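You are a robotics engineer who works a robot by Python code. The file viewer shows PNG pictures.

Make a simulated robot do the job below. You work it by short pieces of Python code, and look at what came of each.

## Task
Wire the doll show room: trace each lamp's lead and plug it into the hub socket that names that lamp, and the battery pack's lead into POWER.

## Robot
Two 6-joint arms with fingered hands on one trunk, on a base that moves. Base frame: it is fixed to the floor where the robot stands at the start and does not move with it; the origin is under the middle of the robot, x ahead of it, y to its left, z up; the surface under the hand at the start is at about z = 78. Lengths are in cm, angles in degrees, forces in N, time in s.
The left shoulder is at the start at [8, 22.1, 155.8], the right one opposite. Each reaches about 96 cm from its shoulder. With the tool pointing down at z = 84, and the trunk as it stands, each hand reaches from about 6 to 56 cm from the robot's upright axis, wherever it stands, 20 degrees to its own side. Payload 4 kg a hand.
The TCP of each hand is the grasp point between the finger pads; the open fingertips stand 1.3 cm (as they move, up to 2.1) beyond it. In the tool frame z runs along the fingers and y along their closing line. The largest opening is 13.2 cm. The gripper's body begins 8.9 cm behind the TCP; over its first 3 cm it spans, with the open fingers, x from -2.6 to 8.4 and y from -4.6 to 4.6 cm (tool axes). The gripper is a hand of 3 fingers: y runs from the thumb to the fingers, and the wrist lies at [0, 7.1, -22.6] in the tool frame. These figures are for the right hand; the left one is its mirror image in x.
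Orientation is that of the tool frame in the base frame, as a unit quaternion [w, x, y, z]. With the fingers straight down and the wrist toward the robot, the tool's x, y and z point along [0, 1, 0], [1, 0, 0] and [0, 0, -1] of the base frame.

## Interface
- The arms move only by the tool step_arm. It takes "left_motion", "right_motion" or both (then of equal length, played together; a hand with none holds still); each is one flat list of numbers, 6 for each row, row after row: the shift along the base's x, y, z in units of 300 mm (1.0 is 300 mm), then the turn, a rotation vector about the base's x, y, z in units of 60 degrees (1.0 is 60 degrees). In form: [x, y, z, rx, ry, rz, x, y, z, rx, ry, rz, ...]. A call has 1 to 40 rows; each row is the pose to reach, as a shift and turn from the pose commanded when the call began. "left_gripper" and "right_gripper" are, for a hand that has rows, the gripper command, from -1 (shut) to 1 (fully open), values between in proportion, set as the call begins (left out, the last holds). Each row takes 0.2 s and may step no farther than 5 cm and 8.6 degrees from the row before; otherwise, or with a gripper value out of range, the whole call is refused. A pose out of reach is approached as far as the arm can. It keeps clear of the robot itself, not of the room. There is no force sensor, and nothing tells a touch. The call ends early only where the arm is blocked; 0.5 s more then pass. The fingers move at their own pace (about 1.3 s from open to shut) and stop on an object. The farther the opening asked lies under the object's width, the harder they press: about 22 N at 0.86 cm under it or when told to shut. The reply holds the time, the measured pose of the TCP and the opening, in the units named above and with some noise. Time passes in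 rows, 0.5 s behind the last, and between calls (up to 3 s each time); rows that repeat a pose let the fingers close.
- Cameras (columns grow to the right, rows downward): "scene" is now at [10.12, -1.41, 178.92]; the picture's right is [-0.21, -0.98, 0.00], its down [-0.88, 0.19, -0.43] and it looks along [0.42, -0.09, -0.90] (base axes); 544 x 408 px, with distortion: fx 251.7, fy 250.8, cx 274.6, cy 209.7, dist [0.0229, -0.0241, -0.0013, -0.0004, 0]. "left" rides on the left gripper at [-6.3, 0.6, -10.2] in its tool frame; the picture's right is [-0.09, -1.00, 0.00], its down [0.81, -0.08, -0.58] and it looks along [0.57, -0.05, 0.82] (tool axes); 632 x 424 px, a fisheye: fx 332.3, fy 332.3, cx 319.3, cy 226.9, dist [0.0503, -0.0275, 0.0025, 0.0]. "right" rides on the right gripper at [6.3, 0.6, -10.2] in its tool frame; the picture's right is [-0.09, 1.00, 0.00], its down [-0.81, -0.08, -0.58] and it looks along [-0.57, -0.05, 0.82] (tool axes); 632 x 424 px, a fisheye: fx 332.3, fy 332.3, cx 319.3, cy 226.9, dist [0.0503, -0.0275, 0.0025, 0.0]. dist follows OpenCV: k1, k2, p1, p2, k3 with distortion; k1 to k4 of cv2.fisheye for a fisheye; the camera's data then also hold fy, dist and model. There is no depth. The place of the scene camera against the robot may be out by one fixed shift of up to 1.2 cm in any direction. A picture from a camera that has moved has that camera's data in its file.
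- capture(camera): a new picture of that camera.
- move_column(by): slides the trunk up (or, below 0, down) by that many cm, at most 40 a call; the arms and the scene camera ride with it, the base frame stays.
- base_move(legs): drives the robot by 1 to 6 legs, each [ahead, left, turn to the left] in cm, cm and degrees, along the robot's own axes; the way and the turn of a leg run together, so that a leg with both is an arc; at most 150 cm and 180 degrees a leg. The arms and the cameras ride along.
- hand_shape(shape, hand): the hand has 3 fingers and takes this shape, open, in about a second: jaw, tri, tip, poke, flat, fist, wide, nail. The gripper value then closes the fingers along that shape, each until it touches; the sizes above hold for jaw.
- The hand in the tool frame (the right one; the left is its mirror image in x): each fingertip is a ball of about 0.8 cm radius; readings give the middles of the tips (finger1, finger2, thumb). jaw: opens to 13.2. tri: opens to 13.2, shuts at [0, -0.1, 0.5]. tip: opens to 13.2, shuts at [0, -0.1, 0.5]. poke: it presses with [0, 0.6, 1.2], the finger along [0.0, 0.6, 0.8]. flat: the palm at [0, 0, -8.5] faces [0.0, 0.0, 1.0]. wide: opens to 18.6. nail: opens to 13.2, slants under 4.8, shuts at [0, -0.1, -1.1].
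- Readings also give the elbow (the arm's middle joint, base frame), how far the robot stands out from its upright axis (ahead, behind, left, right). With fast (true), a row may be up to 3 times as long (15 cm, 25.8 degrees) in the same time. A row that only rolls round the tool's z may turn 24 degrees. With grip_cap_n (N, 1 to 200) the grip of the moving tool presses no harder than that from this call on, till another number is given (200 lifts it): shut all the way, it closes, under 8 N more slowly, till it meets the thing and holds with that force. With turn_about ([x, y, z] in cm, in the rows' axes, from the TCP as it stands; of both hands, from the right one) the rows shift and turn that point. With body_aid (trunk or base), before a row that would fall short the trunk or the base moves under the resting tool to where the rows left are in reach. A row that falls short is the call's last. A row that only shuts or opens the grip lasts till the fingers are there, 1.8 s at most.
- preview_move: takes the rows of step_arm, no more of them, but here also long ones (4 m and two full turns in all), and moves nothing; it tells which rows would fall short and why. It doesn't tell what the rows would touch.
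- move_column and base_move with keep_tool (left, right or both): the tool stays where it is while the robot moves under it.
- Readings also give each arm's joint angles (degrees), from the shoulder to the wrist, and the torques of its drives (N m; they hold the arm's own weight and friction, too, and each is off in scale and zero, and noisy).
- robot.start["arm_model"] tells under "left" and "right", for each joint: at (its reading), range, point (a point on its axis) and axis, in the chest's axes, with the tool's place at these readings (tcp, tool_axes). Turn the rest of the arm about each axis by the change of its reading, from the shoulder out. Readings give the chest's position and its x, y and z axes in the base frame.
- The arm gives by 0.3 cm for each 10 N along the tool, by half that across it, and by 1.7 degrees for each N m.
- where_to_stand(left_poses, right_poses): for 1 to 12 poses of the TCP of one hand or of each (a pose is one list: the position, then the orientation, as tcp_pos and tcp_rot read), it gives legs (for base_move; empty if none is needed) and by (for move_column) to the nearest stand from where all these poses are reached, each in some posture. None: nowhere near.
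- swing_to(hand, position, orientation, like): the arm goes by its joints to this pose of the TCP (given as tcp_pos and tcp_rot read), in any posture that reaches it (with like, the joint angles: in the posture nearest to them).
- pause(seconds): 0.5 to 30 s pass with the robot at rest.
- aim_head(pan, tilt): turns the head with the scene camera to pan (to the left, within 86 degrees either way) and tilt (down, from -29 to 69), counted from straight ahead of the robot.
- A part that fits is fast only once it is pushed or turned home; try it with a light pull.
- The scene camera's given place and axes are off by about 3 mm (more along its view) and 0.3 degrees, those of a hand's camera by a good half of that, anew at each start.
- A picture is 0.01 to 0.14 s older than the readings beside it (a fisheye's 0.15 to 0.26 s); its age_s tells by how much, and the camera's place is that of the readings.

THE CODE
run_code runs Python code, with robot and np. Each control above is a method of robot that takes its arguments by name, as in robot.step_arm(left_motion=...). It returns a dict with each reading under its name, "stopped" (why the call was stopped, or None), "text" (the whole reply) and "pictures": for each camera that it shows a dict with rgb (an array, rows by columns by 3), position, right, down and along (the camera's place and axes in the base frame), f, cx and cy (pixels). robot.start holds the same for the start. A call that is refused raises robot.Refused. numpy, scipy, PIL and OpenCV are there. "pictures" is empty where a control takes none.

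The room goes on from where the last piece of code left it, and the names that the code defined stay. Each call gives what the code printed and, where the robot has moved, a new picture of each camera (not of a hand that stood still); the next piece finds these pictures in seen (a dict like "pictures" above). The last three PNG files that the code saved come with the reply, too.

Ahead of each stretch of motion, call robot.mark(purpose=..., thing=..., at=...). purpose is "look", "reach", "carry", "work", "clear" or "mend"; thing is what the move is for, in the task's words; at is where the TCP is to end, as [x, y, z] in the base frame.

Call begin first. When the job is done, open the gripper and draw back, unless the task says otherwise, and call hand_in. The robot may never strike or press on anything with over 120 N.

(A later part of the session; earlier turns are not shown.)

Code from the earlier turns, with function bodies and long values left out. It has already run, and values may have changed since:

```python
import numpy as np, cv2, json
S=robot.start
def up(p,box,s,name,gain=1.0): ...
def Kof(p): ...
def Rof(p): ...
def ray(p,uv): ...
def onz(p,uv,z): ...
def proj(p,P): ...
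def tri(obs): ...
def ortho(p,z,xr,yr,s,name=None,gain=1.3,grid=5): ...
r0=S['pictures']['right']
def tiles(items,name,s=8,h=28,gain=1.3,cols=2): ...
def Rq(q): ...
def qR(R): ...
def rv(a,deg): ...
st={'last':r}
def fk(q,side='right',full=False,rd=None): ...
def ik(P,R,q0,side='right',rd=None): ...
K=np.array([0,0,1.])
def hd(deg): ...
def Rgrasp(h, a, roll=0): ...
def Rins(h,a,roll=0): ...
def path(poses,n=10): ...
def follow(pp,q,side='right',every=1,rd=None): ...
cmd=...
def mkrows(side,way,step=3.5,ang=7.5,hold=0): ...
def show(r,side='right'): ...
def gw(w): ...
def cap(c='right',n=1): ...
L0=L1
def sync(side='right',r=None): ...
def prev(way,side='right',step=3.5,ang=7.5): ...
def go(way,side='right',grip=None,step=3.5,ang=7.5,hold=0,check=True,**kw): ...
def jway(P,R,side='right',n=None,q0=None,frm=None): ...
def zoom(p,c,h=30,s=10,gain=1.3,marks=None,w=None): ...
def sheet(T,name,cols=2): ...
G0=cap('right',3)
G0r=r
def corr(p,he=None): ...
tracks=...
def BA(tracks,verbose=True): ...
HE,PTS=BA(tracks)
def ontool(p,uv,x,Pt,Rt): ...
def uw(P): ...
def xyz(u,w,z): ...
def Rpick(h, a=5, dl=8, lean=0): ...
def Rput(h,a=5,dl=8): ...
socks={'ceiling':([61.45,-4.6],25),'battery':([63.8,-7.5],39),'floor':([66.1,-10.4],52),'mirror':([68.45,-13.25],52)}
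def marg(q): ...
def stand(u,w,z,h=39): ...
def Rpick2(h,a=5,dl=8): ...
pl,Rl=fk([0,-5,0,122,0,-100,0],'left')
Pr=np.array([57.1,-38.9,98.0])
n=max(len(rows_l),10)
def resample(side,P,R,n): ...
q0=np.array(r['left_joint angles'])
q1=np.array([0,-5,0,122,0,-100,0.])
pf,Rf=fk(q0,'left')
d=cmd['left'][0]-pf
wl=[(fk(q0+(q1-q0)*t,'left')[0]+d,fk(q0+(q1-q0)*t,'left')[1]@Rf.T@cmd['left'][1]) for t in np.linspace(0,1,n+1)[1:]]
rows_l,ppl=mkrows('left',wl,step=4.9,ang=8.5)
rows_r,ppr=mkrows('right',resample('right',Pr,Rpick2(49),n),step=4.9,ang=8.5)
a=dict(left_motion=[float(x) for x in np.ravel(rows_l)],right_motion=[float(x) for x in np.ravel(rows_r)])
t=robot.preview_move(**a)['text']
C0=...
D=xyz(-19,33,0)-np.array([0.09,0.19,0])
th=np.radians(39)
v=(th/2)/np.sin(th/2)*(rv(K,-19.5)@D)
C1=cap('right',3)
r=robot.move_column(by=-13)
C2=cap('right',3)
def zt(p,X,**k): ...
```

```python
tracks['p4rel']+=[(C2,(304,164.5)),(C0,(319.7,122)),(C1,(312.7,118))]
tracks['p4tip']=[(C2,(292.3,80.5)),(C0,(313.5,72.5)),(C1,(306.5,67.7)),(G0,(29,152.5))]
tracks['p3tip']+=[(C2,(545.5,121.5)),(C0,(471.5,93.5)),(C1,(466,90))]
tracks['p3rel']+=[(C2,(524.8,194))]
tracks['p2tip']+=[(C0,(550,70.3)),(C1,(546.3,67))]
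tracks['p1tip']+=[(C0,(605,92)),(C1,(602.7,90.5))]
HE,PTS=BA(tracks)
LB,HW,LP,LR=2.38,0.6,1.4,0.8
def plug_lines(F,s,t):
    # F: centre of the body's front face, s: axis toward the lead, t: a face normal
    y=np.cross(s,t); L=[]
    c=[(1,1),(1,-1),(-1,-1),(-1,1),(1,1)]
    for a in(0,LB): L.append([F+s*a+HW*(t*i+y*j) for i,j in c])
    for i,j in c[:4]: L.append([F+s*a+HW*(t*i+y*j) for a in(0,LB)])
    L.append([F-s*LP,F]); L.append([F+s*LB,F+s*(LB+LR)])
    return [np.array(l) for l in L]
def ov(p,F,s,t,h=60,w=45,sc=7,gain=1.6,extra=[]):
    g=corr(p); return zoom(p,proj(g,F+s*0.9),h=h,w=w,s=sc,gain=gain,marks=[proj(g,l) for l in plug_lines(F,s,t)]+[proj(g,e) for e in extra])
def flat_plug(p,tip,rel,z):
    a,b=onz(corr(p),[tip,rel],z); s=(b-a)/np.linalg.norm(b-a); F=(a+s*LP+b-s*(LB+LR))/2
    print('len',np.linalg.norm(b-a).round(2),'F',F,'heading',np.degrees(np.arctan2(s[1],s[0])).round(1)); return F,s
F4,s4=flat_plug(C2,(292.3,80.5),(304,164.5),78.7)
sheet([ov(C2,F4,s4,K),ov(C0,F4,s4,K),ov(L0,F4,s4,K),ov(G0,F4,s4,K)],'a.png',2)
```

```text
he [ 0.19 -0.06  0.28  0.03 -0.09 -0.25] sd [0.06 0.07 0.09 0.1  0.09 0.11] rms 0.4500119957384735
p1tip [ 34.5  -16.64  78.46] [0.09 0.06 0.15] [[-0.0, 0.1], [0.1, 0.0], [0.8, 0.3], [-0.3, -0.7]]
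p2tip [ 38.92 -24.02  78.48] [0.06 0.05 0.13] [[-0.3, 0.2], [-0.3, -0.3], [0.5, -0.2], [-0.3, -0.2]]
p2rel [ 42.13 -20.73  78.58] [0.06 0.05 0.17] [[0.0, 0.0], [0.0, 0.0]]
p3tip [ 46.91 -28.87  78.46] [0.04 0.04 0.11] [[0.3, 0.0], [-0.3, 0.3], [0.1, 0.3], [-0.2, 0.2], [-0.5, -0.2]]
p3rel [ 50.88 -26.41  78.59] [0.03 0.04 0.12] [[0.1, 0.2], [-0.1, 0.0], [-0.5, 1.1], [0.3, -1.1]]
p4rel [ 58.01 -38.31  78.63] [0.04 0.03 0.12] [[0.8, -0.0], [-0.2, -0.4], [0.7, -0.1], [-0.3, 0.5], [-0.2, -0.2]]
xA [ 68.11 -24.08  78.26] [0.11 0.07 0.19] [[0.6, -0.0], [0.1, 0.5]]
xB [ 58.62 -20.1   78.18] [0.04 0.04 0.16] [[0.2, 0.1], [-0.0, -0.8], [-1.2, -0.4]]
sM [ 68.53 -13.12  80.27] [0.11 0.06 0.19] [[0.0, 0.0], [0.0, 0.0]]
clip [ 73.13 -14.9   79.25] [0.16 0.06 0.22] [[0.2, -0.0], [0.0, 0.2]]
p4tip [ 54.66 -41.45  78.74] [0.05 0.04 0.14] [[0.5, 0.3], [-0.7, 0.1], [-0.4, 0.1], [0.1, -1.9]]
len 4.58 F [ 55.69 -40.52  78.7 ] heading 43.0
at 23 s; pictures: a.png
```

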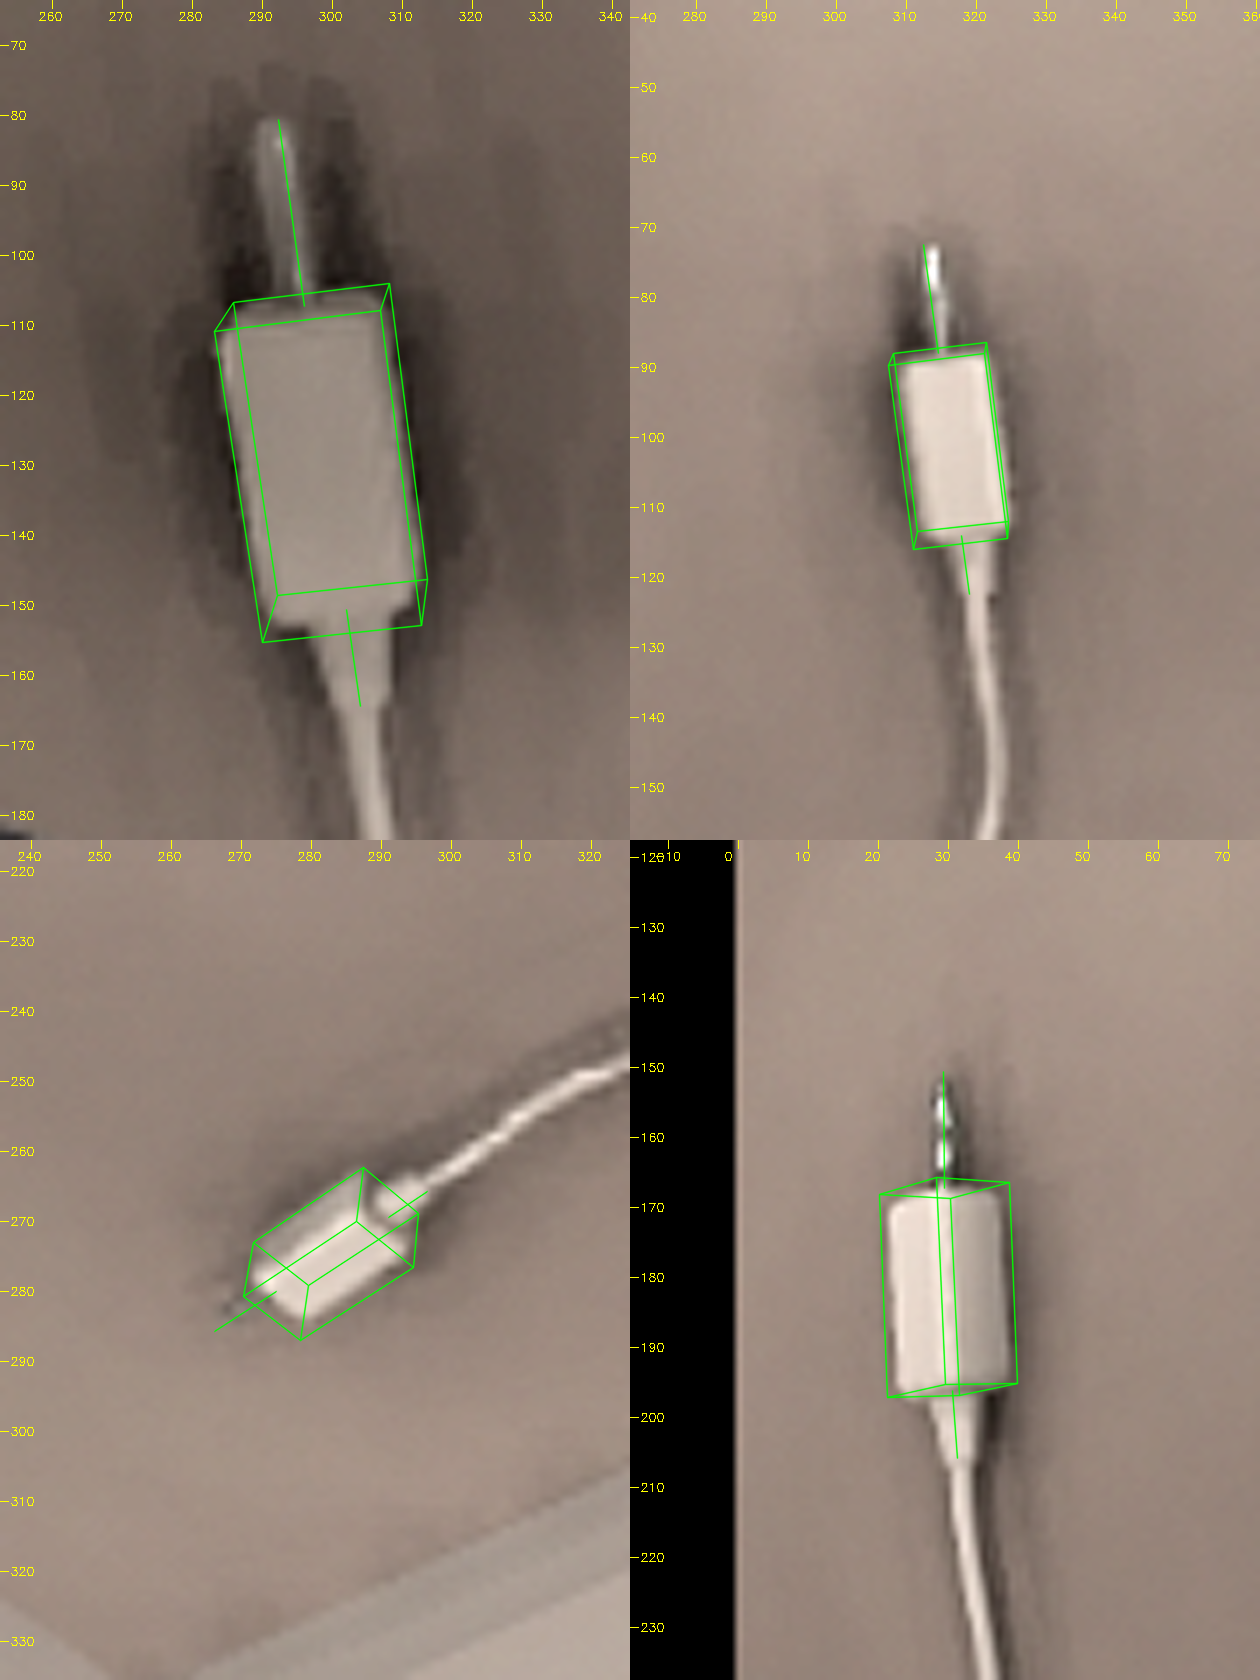

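```python
ZT=78.0; HW=0.57
F4,s4=flat_plug(C2,(292.3,80.5),(304,164.5),ZT+0.58)
def head(s): return np.degrees(np.arctan2(s[1],s[0]))
def grasp_pose(F,s,Rf,a=3,dl=8,sT=2.05,z=79.35):
    R=Rf(head(s),a,dl); y=R[:,1]-s*(R[:,1]@s); y[2]=0; y/=np.linalg.norm(y)
    P=F+s*sT-0.05*y-R[:,2]*0.45; P[2]=z; return P,R
Pg,Rg=grasp_pose(F4,s4,Rpick2); print(Pg)
r=go([(Pg+[0,0,2],Rg,2.0),(Pg,Rg,0.7)])
C3=cap('right',2)
def tipsw(r,side='right'): return np.array(r[side+'_fingertips'])@Rq(r[side+'_tcp_rot']).T+r[side+'_tcp_pos']
print(tipsw(r))
sheet([ov(C3,F4,s4,K,h=85,w=120,sc=5,gain=2,extra=list(tipsw(r)))],'a.png',1)
```

```text
len 4.61 F [ 55.72 -40.51  78.58] heading 43.0
[ 57.27 -39.14  79.35]
t 24.3 stopped None tcp [ 57.24 -39.05  79.55] err [-0.03  0.09  0.2 ] rot err [ 0.09 -0.17  0.06] w 3.11
 tips [[1.27, 2.41, 0.5], [-1.19, 2.24, 0.47], [-0.02, -2.53, 0.38]] q [8.4, -8.6, 0.0, 99.6, -40.4, -90.1, -95.5] tq [-0.03, 6.25, 0.03, 7.19, -0.35, 0.37, 0.06] chest [5.88, -37.17, 142.85]
[[ 54.8  -37.82  79.09]
 [ 56.91 -36.55  79.01]
 [ 58.7  -41.12  79.19]]
at 24 s; pictures: scene, right, a.png
```

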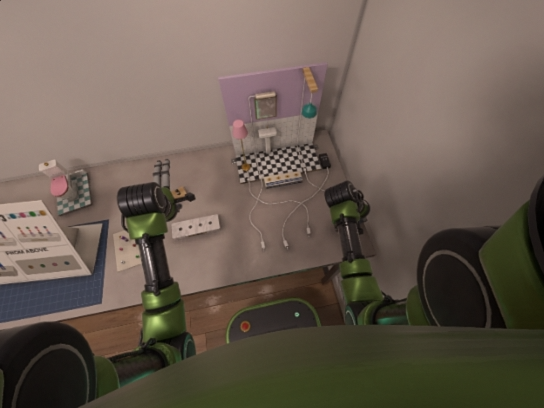

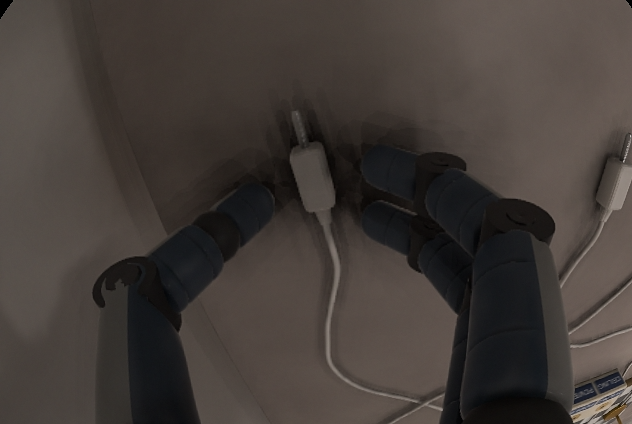

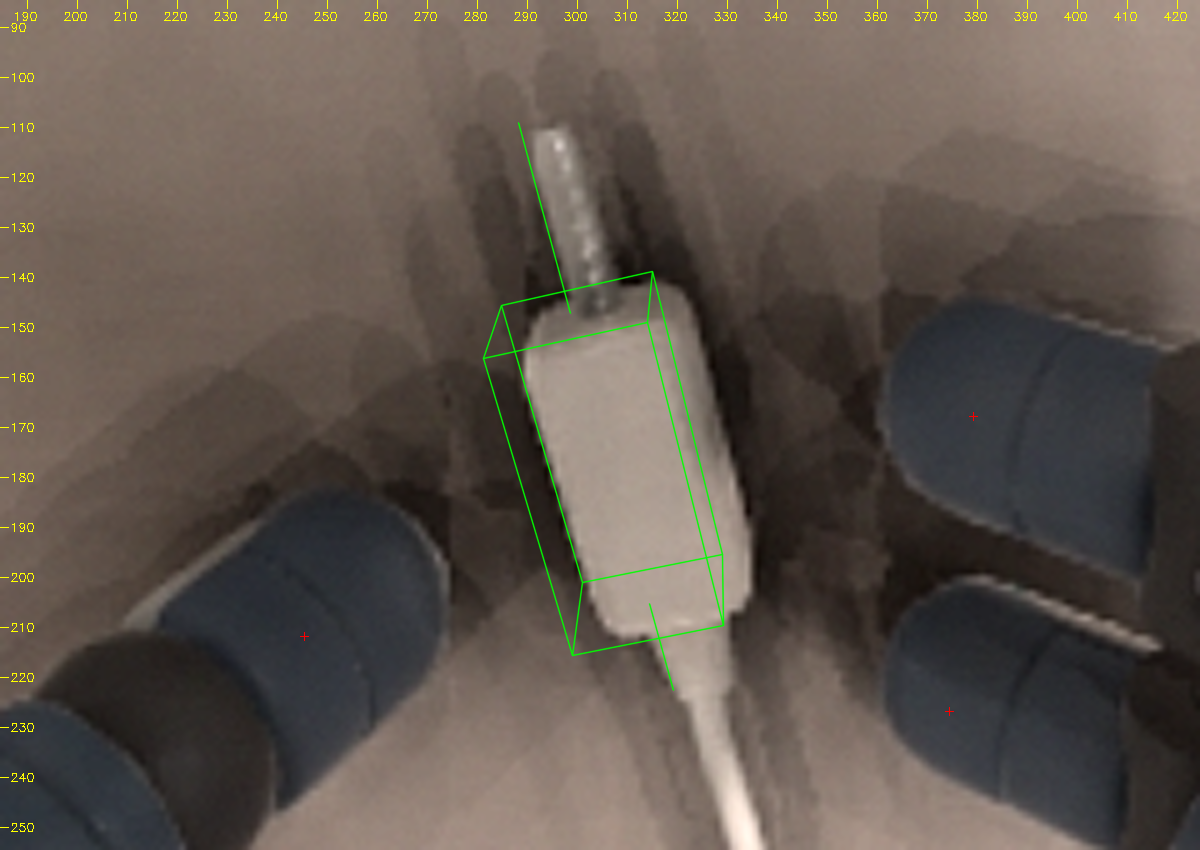

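```python
for i in range(5):
    c=robot.capture(camera='right'); p=c['pictures']['right']; print(p['position'],p['along'].round(4).tolist(),[k for k in c.keys()][:6] if i==0 else '', c.get('time'))
C3=cap('right',3)
Fn,sn=flat_plug(C3,(295,110),(325.7,223.3),ZT+0.58)
for z in(78.4,78.6,78.8): flat_plug(C3,(295,110),(325.7,223.3),z)
print(tri([(corr(C3),(295,110)),(corr(C2),(292.3,80.5))]),tri([(corr(C3),(325.7,223.3)),(corr(C2),(304,164.5))]))
Pt=np.array(r['right_tcp_pos']);Rt=Rq(r['right_tcp_rot'])
print('cam in tool',Rt.T@(C3['position']-Pt),(Rt.T@Rof(C3)).round(3).tolist())
print('F in tool',Rt.T@(Fn-Pt),Rt.T@sn)
```

```text
[ 52.02 -41.84  89.97] [0.4705, 0.2584, -0.8437] ['stopped', 'text', 'taken', 'pictures'] None
[ 52.02 -41.84  89.97] [0.4705, 0.2584, -0.8437]  None
[ 52.02 -41.84  89.97] [0.4705, 0.2584, -0.8437]  None
[ 52.02 -41.84  89.97] [0.4705, 0.2584, -0.8437]  None
[ 52.02 -41.84  89.97] [0.4705, 0.2584, -0.8437]  None
len 4.58 F [ 55.63 -40.29  78.58] heading 43.4
len 4.66 F [ 55.7  -40.26  78.4 ] heading 43.4
len 4.57 F [ 55.63 -40.3   78.6 ] heading 43.4
len 4.49 F [ 55.55 -40.33  78.8 ] heading 43.4
(array([ 54.56, -41.37,  79.08]), [array([-3.6,  0.1]), array([2.3, 0.2])]) (array([ 57.91, -38.27,  78.8 ]), [array([-3.1,  0.5]), array([ 2.3, -0.1])])
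cam in tool [  6.37   0.64 -10.13] [[-0.093, -0.814, -0.574], [0.996, -0.076, -0.052], [-0.001, -0.576, 0.817]]
F in tool [ 1.98 -0.09  1.07] [-0.99  0.14 -0.05]
at 24 s; pictures: none, as the robot has not moved
```

```python
Pg2=Pg+[-0.05,0.08,-0.33]
r=go([(Pg2,Rg)])
r=go([(Pg2,Rg)],grip=-1,grip_cap_n=20)
print(tipsw(r))
C4=cap('right',3)
sheet([zoom(C4,(315,185),h=85,w=120,s=5,gain=2.2,marks=list(proj(corr(C4),tipsw(r))))],'a.png',1)
```

```text
t 25.1 stopped None tcp [ 57.25 -39.04  79.5 ] err [0.03 0.02 0.48] rot err [ 0.15 -0.39 -0.08] w 3.26
 tips [[1.27, 2.41, 0.5], [-1.18, 2.23, 0.39], [-0.02, -2.53, 0.38]] q [8.4, -8.6, 0.0, 99.5, -40.5, -89.9, -95.2] tq [-1.63, 3.26, 0.83, 4.83, 0.42, 0.37, 0.19] chest [5.85, -37.2, 142.88]
t 25.9 stopped None tcp [ 57.25 -38.99  79.47] err [0.03 0.07 0.45] rot err [ 0.34 -0.57  0.18] w 1.73
 tips [[1.2, 1.54, 0.5], [-1.22, 1.84, 0.5], [-0.01, -1.59, 0.41]] q [8.4, -8.6, 0.0, 99.6, -40.4, -89.8, -95.2] tq [-1.07, 2.67, 0.1, 4.04, 0.4, -0.03, 0.12] chest [5.87, -37.16, 142.87]
[[ 55.37 -38.44  79.01]
 [ 57.17 -36.8   78.91]
 [ 58.16 -40.3   79.07]]
at 26 s; pictures: scene, right, a.png
```

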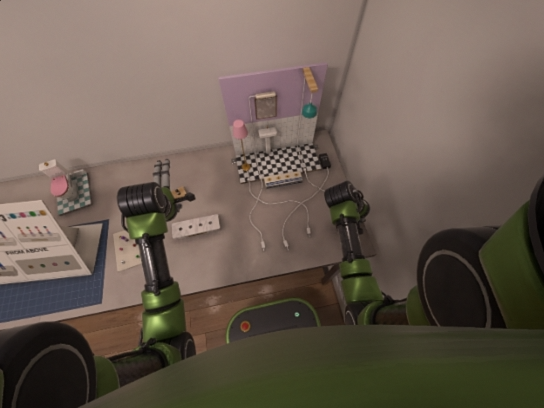

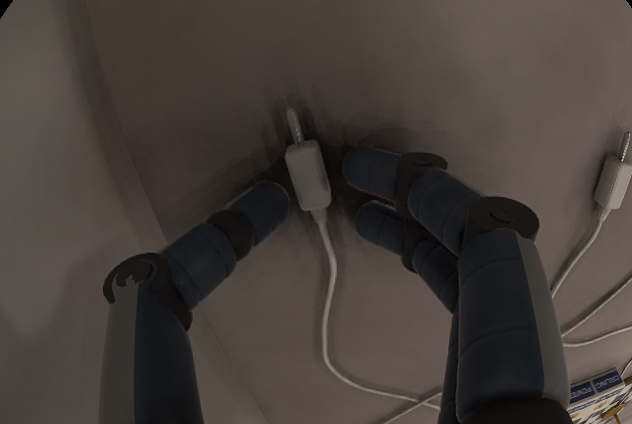

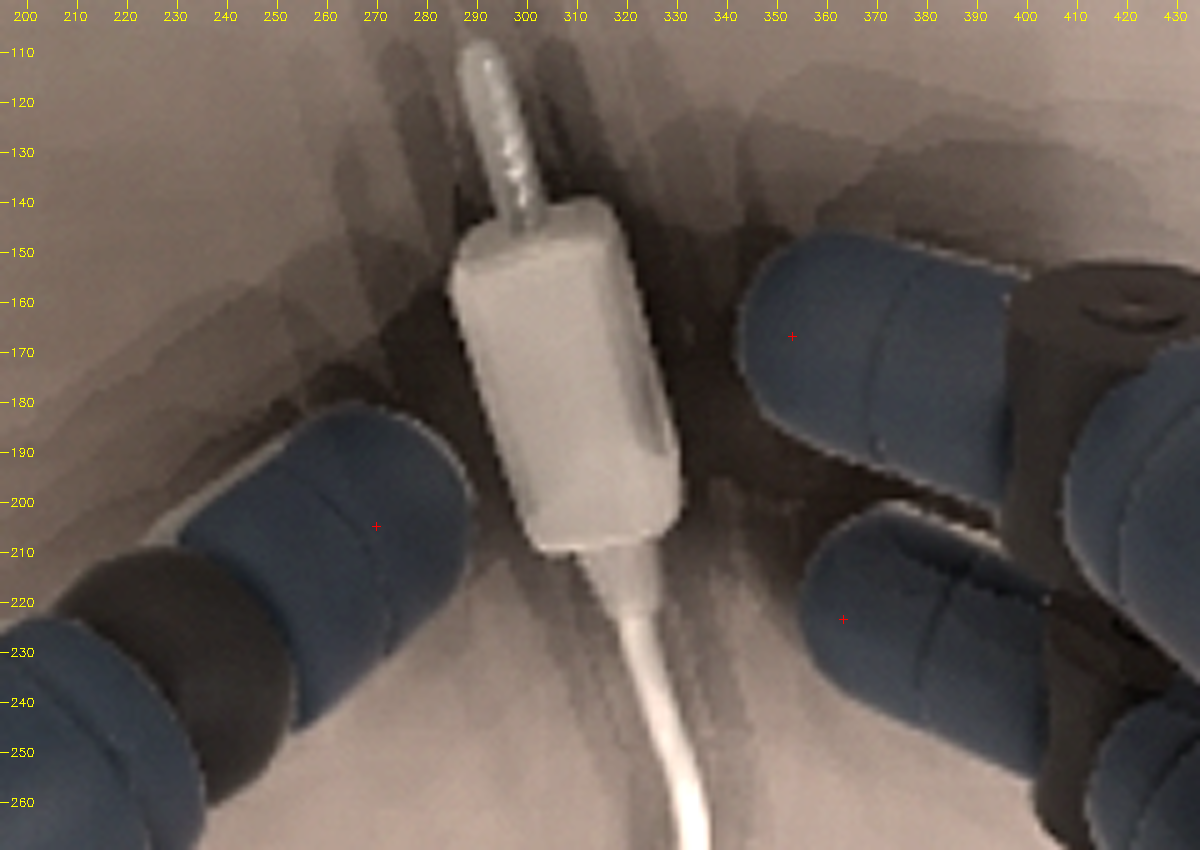

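```python
Pg3=Pg2+[0,0,0.38]
r=go([(Pg3,Rg)],grip=-1,hold=3)
print(tipsw(r))
C4=cap('right',3)
sheet([zoom(C4,(315,185),h=85,w=120,s=5,gain=2.2,marks=list(proj(corr(C4),tipsw(r))))],'a.png',1)
```

```text
t 27.3 stopped None tcp [ 57.38 -38.99  79.53] err [0.16 0.07 0.13] rot err [ 0.27 -0.35  0.17] w 0.41
 tips [[1.2, 1.05, 0.52], [-1.21, 0.3, 0.65], [0.07, -1.46, 0.51]] q [8.3, -8.7, 0.0, 99.8, -40.5, -90.1, -95.4] tq [0.06, 4.96, 0.03, 6.83, -0.63, -0.07, -0.12] chest [6.09, -37.26, 142.8]
[[ 55.78 -38.84  79.06]
 [ 58.17 -38.07  78.83]
 [ 58.15 -40.24  79.03]]
at 29 s; pictures: scene, right, a.png
```

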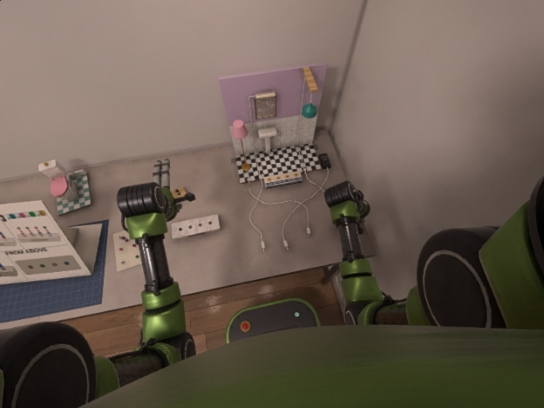

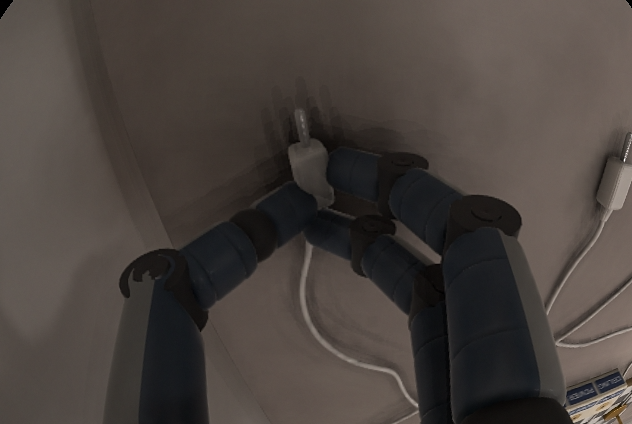

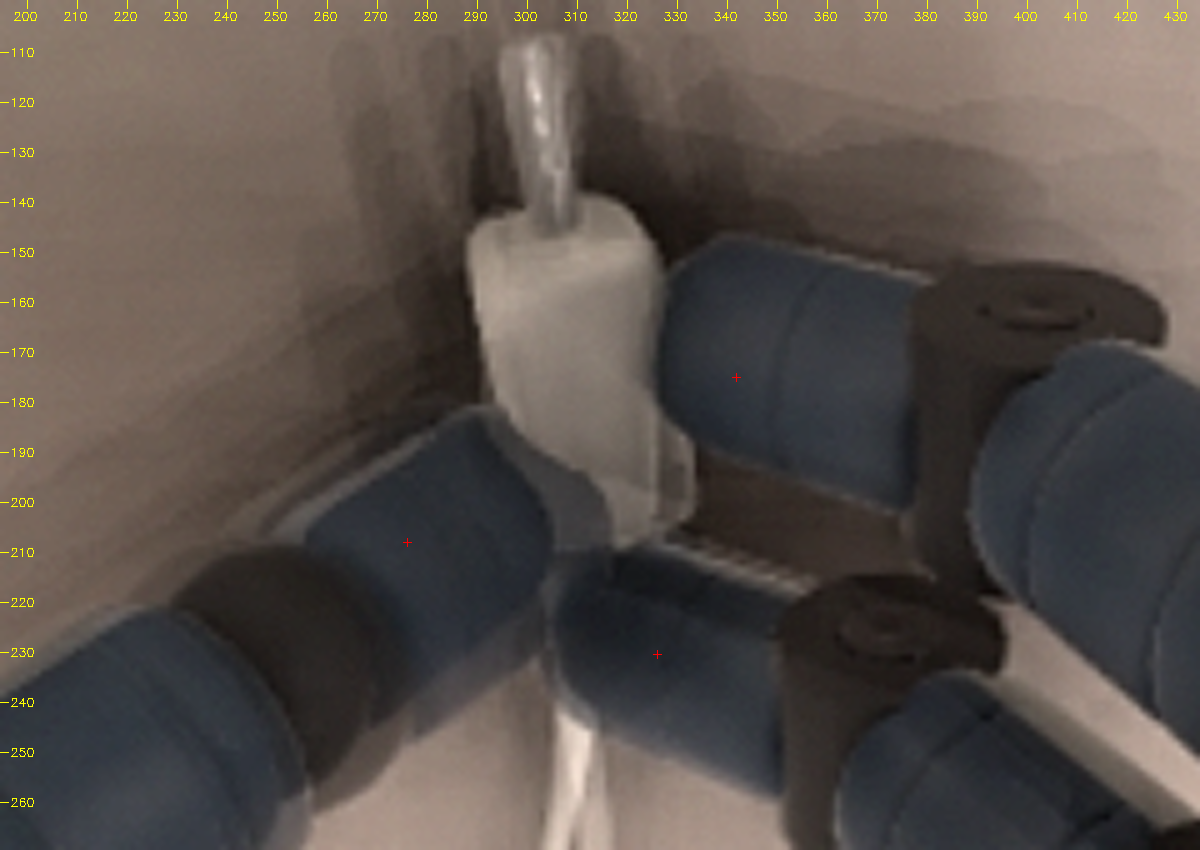

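```python
C5=cap('right',1); C5b=cap('right',1)
sheet([zoom(c,(315,185),h=95,w=100,s=4,gain=2.4) for c in(C5,C5b)],'a.png',2)
```

```text
at 33 s; pictures: a.png
```

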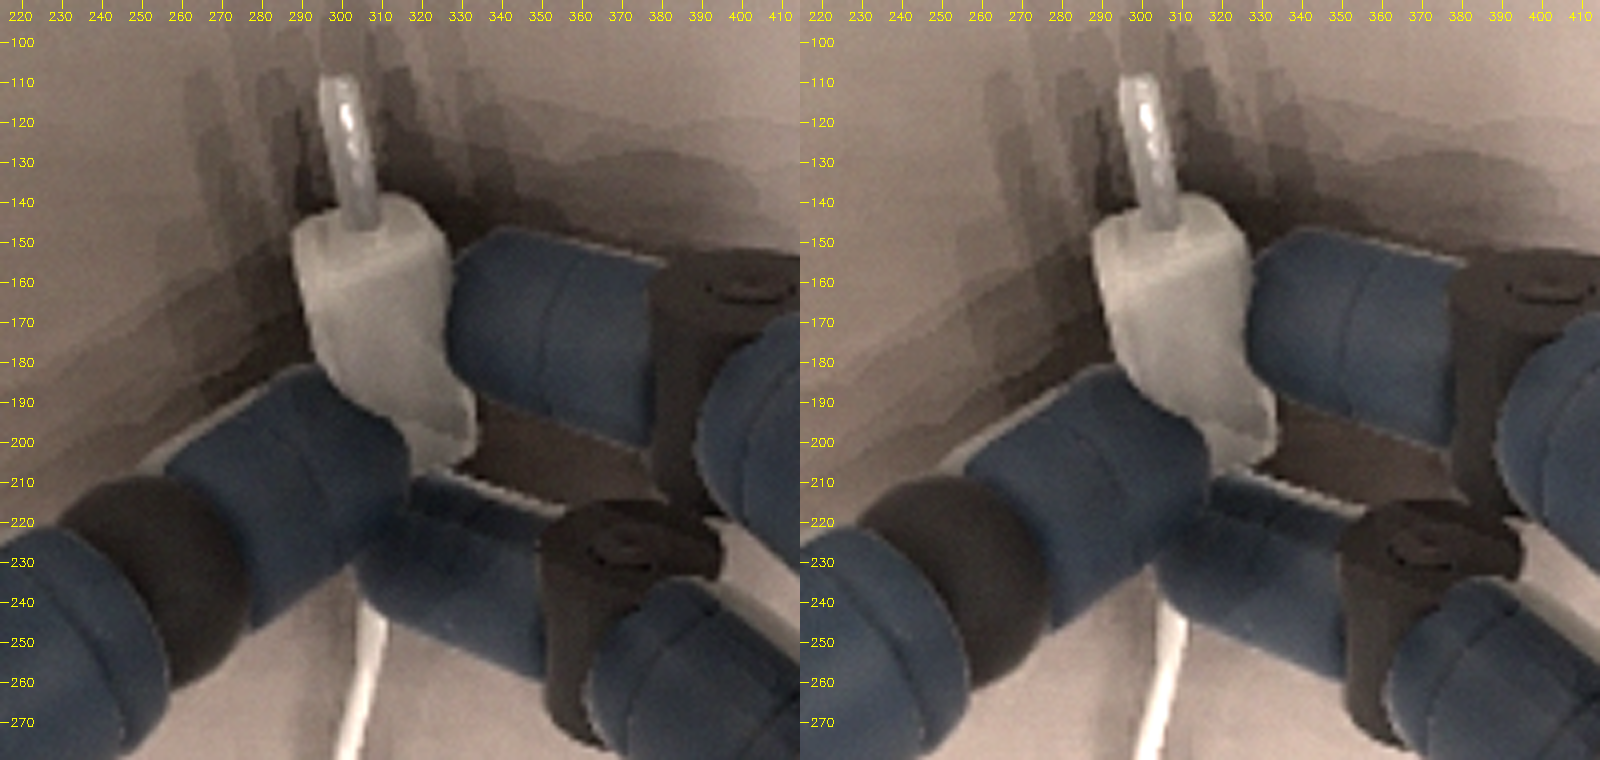

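```python
def Rd(h,a=62,dl=26):
    s=hd(h); yp=np.cross(K,s); a_=np.radians(a)
    z=-s*np.sin(a_)-K*np.cos(a_); xp=K*np.sin(a_)-s*np.cos(a_)
    return np.stack([xp,yp,z],1)@rv([0,0,1],-dl)
def Rdi(h,a=62,dl=26): return rv(np.cross(K,hd(h)),-90)@Rd(h,a,dl)
CP=np.array([-0.6,-0.05,0.45])
Rt=Rd(0); print(Rt, Rt@np.array([-1.2,1.2,0.5]),Rt@np.array([0,-1.28,0.4]),Rt@np.array([1.2,1.0,0.5]))
plugs={'mirror':([37.3,-14.9],33),'battery':([41.3,-21.6],45),'floor':([49.8,-27],32),'ceiling':([57.1,-39],43)}
for dz in(0,-5,-8,-11):
    rd=dict(r); rd['chest position']=list(np.array(r['chest position'])+[0,0,dz]); print('trunk',dz)
    for k,(p,h) in plugs.items():
        q,e=ik(np.r_[p,78.8]-Rd(h)@CP,Rd(h),[0,10,0,70,-40,-90,-120],rd=rd); pts=fk(q,full=True,rd=rd)[2]
        q2,e2=ik(np.r_[socks[k][0],82.3]-Rdi(39)@CP,Rdi(39),[0,10,0,70,-60,-50,-90],rd=rd); pts2=fk(q2,full=True,rd=rd)[2]
        print(k,q.round(0),round(e,1),uw(pts[5]).round(0),'| put',q2.round(0),round(e2,1),uw(pts2[5]).round(0))
```

```text
[[-0.42 -0.21 -0.88]
 [-0.44  0.9   0.  ]
 [ 0.79  0.39 -0.47]] [-0.18  1.6  -0.72] [-0.09 -1.15 -0.68] [-1.15  0.37  1.1 ]
trunk 0
mirror [ -25.   42.    0.   12.  -12. -103. -101.] 1.9 [37. 32. 95.] | put [-10.   7.   0.  80. -52. -59. -79.] 0.0 [ 31.  47. 101.]
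battery [ -23.   35.    0.   23.  -24. -105. -115.] 0.0 [36. 35. 93.] | put [-19.  10.   0.  76. -55. -66. -72.] 0.0 [ 31.  40. 101.]
floor [  -7.   40.    0.   12.  -26.  -99. -115.] 0.2 [41. 49. 93.] | put [-15.   8.   0.  79. -54. -62. -76.] 0.0 [ 31.  44. 101.]
ceiling [   5.   26.    0.   39.  -41.  -99. -139.] 0.0 [38. 59. 93.] | put [-24.  13.   0.  73. -56. -69. -69.] 0.0 [ 31.  36. 101.]
trunk -5
mirror [ -25.   37.    0.   30.  -13. -117. -105.] 0.0 [39. 31. 93.] | put [-10.   7.   0.  89. -49. -64. -87.] 0.0 [ 31.  47. 101.]
battery [ -23.   27.    0.   45.  -27. -118. -122.] 0.8 [37. 35. 92.] | put [-19.  10.   0.  86. -52. -71. -80.] 0.0 [ 31.  40. 101.]
floor [  -7.   27.    0.   46.  -29. -118. -125.] 0.0 [41. 48. 93.] | put [-15.   8.   0.  88. -51. -68. -83.] 0.0 [ 31.  44. 101.]
ceiling [   5.   20.    0.   57.  -43. -108. -147.] 0.0 [38. 59. 93.] | put [-24.  12.   0.  83. -54. -74. -76.] 0.0 [ 31.  36. 101.]
trunk -8
mirror [ -25.   40.    0.   25.  -14. -118. -106.] 1.8 [40. 30. 91.] | put [-10.   7.   0.  94. -47. -68. -91.] 0.0 [ 31.  47. 101.]
battery [ -22.   30.    0.   41.  -27. -118. -124.] 3.1 [38. 34. 90.] | put [-19.  10.   0.  90. -51. -74. -84.] 0.0 [ 31.  40. 101.]
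floor [  -6.   30.    0.   44.  -30. -118. -127.] 2.2 [42. 49. 91.] | put [-15.   8.   0.  93. -49. -71. -87.] 0.0 [ 31.  44. 101.]
ceiling [   5.   19.    0.   65.  -45. -112. -152.] 0.0 [38. 59. 93.] | put [-24.  12.   0.  88. -53. -77. -80.] 0.0 [ 31.  36. 101.]
trunk -11
mirror [ -25.   45.    0.   18.  -14. -118. -106.] 3.5 [42. 29. 90.] | put [-10.   7.   0.  98. -46. -71. -95.] 0.0 [ 31.  47. 101.]
battery [ -22.   35.    0.   35.  -27. -118. -124.] 5.3 [40. 34. 88.] | put [-19.  10.   0.  95. -50. -77. -88.] 0.0 [ 31.  40. 101.]
floor [  -6.   34.    0.   39.  -30. -118. -128.] 4.5 [44. 49. 89.] | put [-15.   9.   0.  97. -48. -74. -91.] 0.0 [ 31.  44. 101.]
ceiling [   5.   18.    0.   71.  -47. -116. -156.] 0.0 [38. 59. 93.] | put [-24.  12.   0.  92. -52. -80. -84.] 0.0 [ 31.  36. 101.]
at 33 s; pictures: none, as the robot has not moved
```

```python
robot.mark(purpose='mend',thing="ceiling lamp's plug",at=[57.1,-39,79.2])
r=go([(cmd['right'][0]+[0,0,0.15],Rg)],grip=gw(2.6),hold=2,check=False)
def dpose(F,s,sA=1.95,h=0.8,a=62,dl=26,lat=0):
    R=Rd(head(s),a,dl); C=F+s*sA+np.cross(K,s)*lat; C[2]=ZT+h; return C-R@CP,R
Pp,Rp=dpose(Fn,sn,h=3.0)
way=[(cmd['right'][0]+[0,0,2.2],Rg),(Pp,Rp)]
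r=go(way,grip=gw(2.0),step=2.5)
D0=cap('right',2)
sheet([ov(D0,Fn,sn,K,h=100,w=130,sc=5,gain=2,extra=list(tipsw(r)))],'a.png',1)
```

```text
t 34.7 stopped None tcp [ 57.12 -39.11  79.62] err [-0.1  -0.05  0.07] rot err [-0.02 -0.2   0.18] w 2.74
 tips [[1.26, 2.15, 0.47], [-1.18, 2.21, 0.51], [-0.01, -2.17, 0.39]] q [8.3, -8.8, 0.0, 100.0, -40.5, -90.4, -95.5] tq [-0.66, 6.39, 0.21, 8.76, -0.55, -0.08, -0.06] chest [6.16, -37.25, 142.77]
t 37.3 stopped None tcp [ 57.35 -39.03  81.75] err [ 0.05 -0.01  0.04] rot err [ 0.22  0.09 -0.01] w 1.93
 tips [[1.19, 1.77, 0.47], [-1.19, 1.74, 0.51], [0.0, -1.9, 0.34]] q [5.1, 21.3, 0.0, 51.0, -42.4, -103.6, -143.7] tq [-0.96, 14.87, 0.57, 7.0, -0.38, -0.67, -0.22] chest [6.14, -37.09, 142.77]
at 37 s; pictures: scene, right, a.png
```

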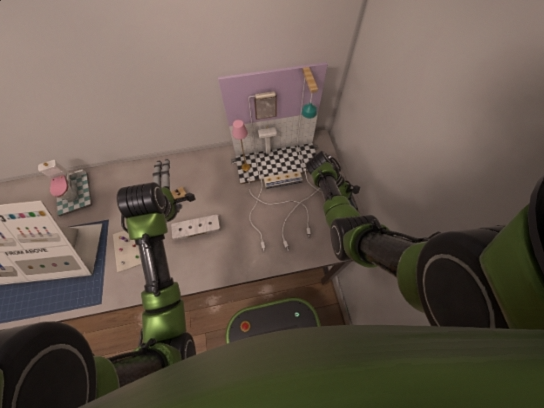

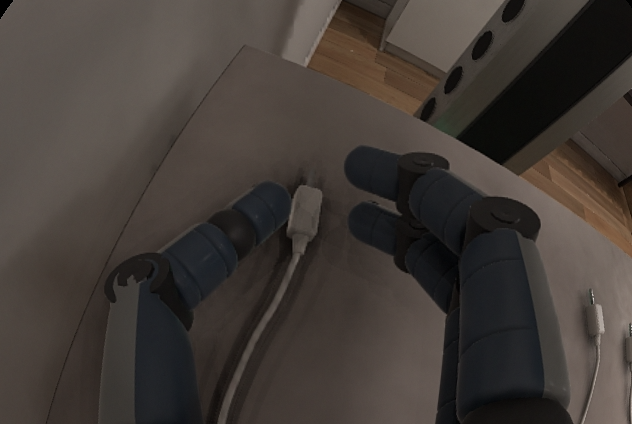

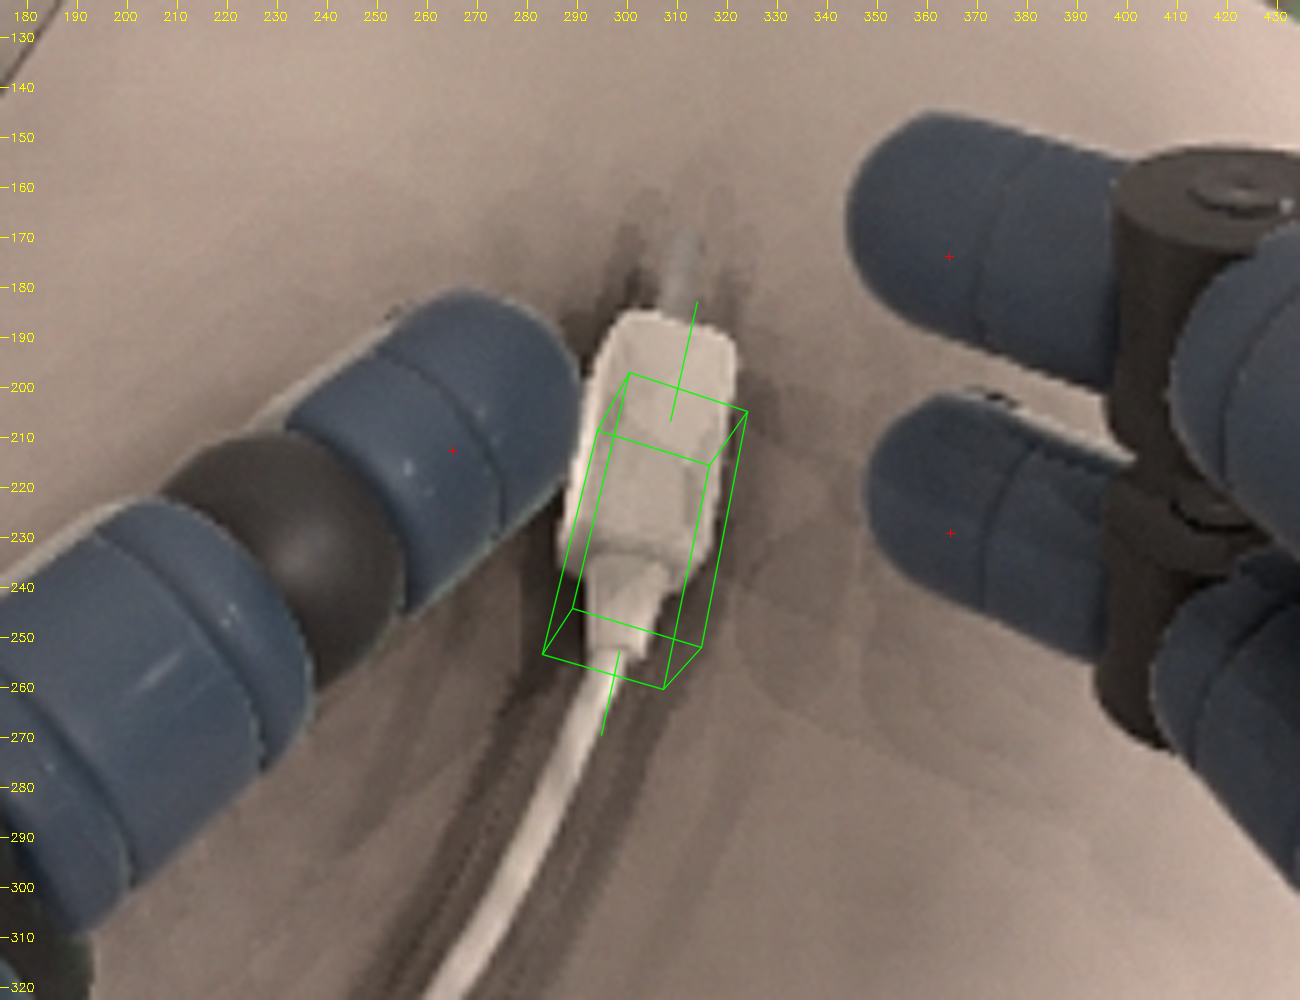

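```python
D0=cap('right',3)
g=corr(D0); print(D0['position'],proj(g,[PTS['p3tip'],PTS['p3rel']]))
F4,s4=flat_plug(D0,(312,168),(297.7,253.8),ZT+0.58)
s3=PTS['p3rel']-PTS['p3tip']; s3[2]=0; s3/=np.linalg.norm(s3); F3=PTS['p3tip']+s3*LP; F3[2]=78.56
Pt=np.array(r['right_tcp_pos']);Rt=Rq(r['right_tcp_rot'])
print('cam in tool',Rt.T@(D0['position']-Pt),(Rt.T@Rof(D0)).round(3).tolist())
for nm,c,rr in(('S',r0,S),('G0',G0,G0r)):
    R_=Rq(rr['right_tcp_rot']); print(nm,R_.T@(c['position']-np.array(rr['right_tcp_pos'])),(R_.T@Rof(c)).round(3).tolist())
sheet([ov(D0,F4,s4,K,h=60,w=40,sc=8,gain=2),ov(D0,F3,s3,K,h=60,w=40,sc=8,gain=2)],'a.png',2)
```

```text
[ 63.42 -36.57  91.82] [[523.46 302.14]
 [516.25 375.53]]
len 4.67 F [ 55.2  -40.97  78.58] heading 46.4
cam in tool [  6.44   0.54 -10.13] [[-0.093, -0.815, -0.572], [0.996, -0.076, -0.054], [0.0, -0.574, 0.819]]
S [  6.2    0.6  -10.37] [[-0.093, -0.814, -0.574], [0.996, -0.076, -0.054], [0.001, -0.576, 0.817]]
G0 [  6.33   0.65 -10.27] [[-0.092, -0.815, -0.572], [0.996, -0.074, -0.053], [0.001, -0.574, 0.819]]
at 37 s; pictures: a.png
```

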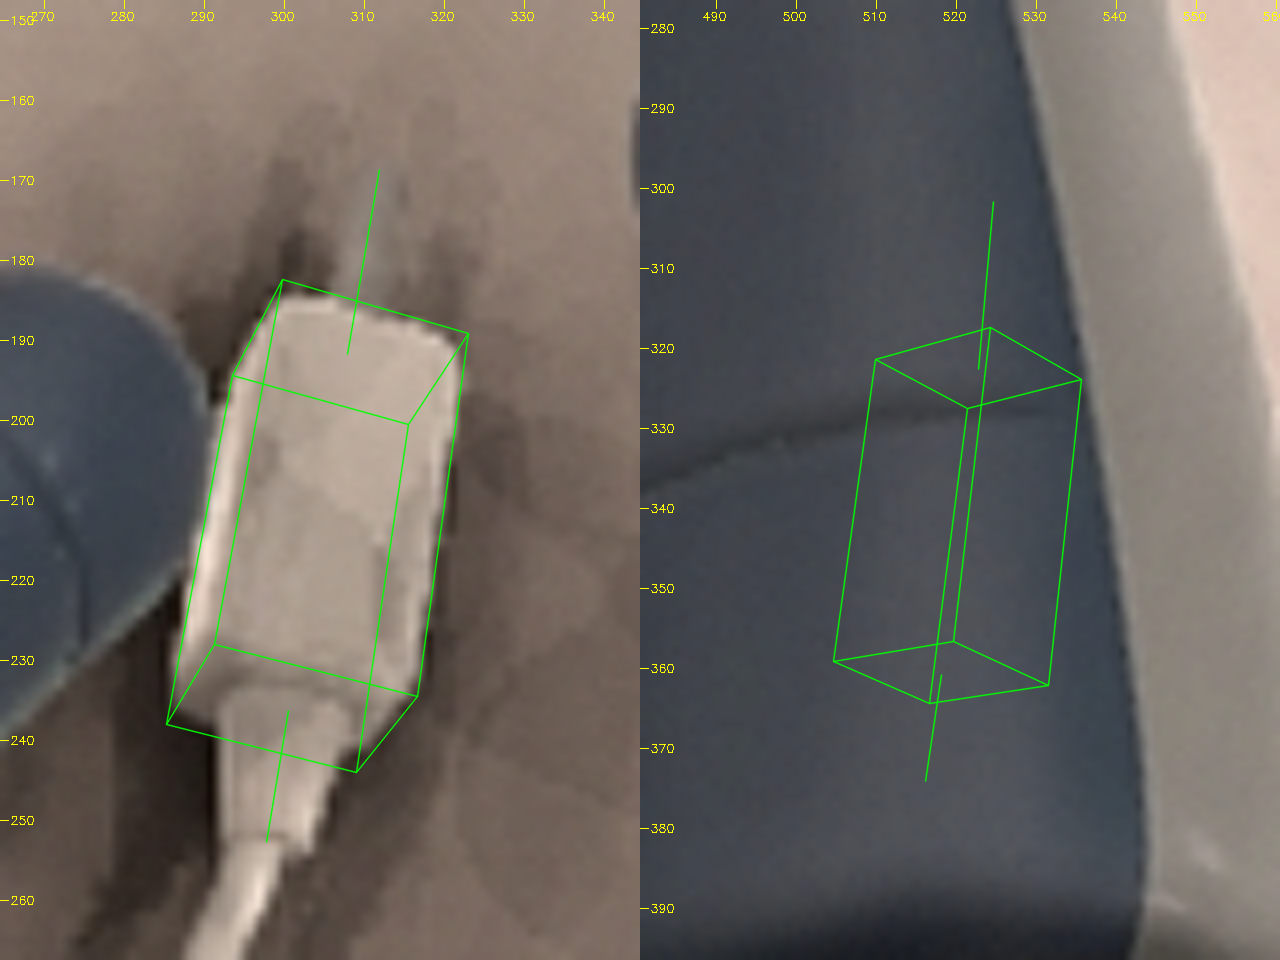

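```python
MR=np.array([[-0.0928,-0.8143,-0.573],[0.9957,-0.0755,-0.0535],[0.0003,-0.5755,0.8178]]); u_,_,v_=np.linalg.svd(MR); MR=u_@v_; MP=np.array([6.3,0.6,-10.2])
def toolcam(he=None):
    p=dict(D0); p['position']=MP.copy(); p['right'],p['down'],p['along']=MR.T; return corr(p,he)
def circ(c,r_):
    return np.array([c+r_*np.array([np.cos(a),np.sin(a)]) for a in np.linspace(0,2*np.pi,30)])
tc=toolcam(np.zeros(6)); tp=np.array(r['right_fingertips']); uvs=proj(tc,tp); rad=332.3*np.arcsin(0.8/np.linalg.norm(tp-MP,axis=1))
print(uvs,rad)
sheet([zoom(D0,(320,200),h=70,w=110,s=6,gain=2.2,marks=[circ(c,r_) for c,r_ in zip(uvs,rad)]+list(uvs))],'a.png',1)
sheet([zoom(D0,(600,325),h=50,w=32,s=9,gain=1.8,marks=list(proj(corr(D0),[PTS['p2tip'],PTS['p2rel']]))),zoom(C4,(600,170),h=50,w=32,s=9,gain=1.8,marks=list(proj(corr(C4),[PTS['p3tip'],PTS['p3rel']])))],'b.png',2)
```

```text
[[365.69 168.47]
 [365.91 223.07]
 [268.56 206.98]] [22.38 20.28 21.23]
at 37 s; pictures: a.png, b.png
```

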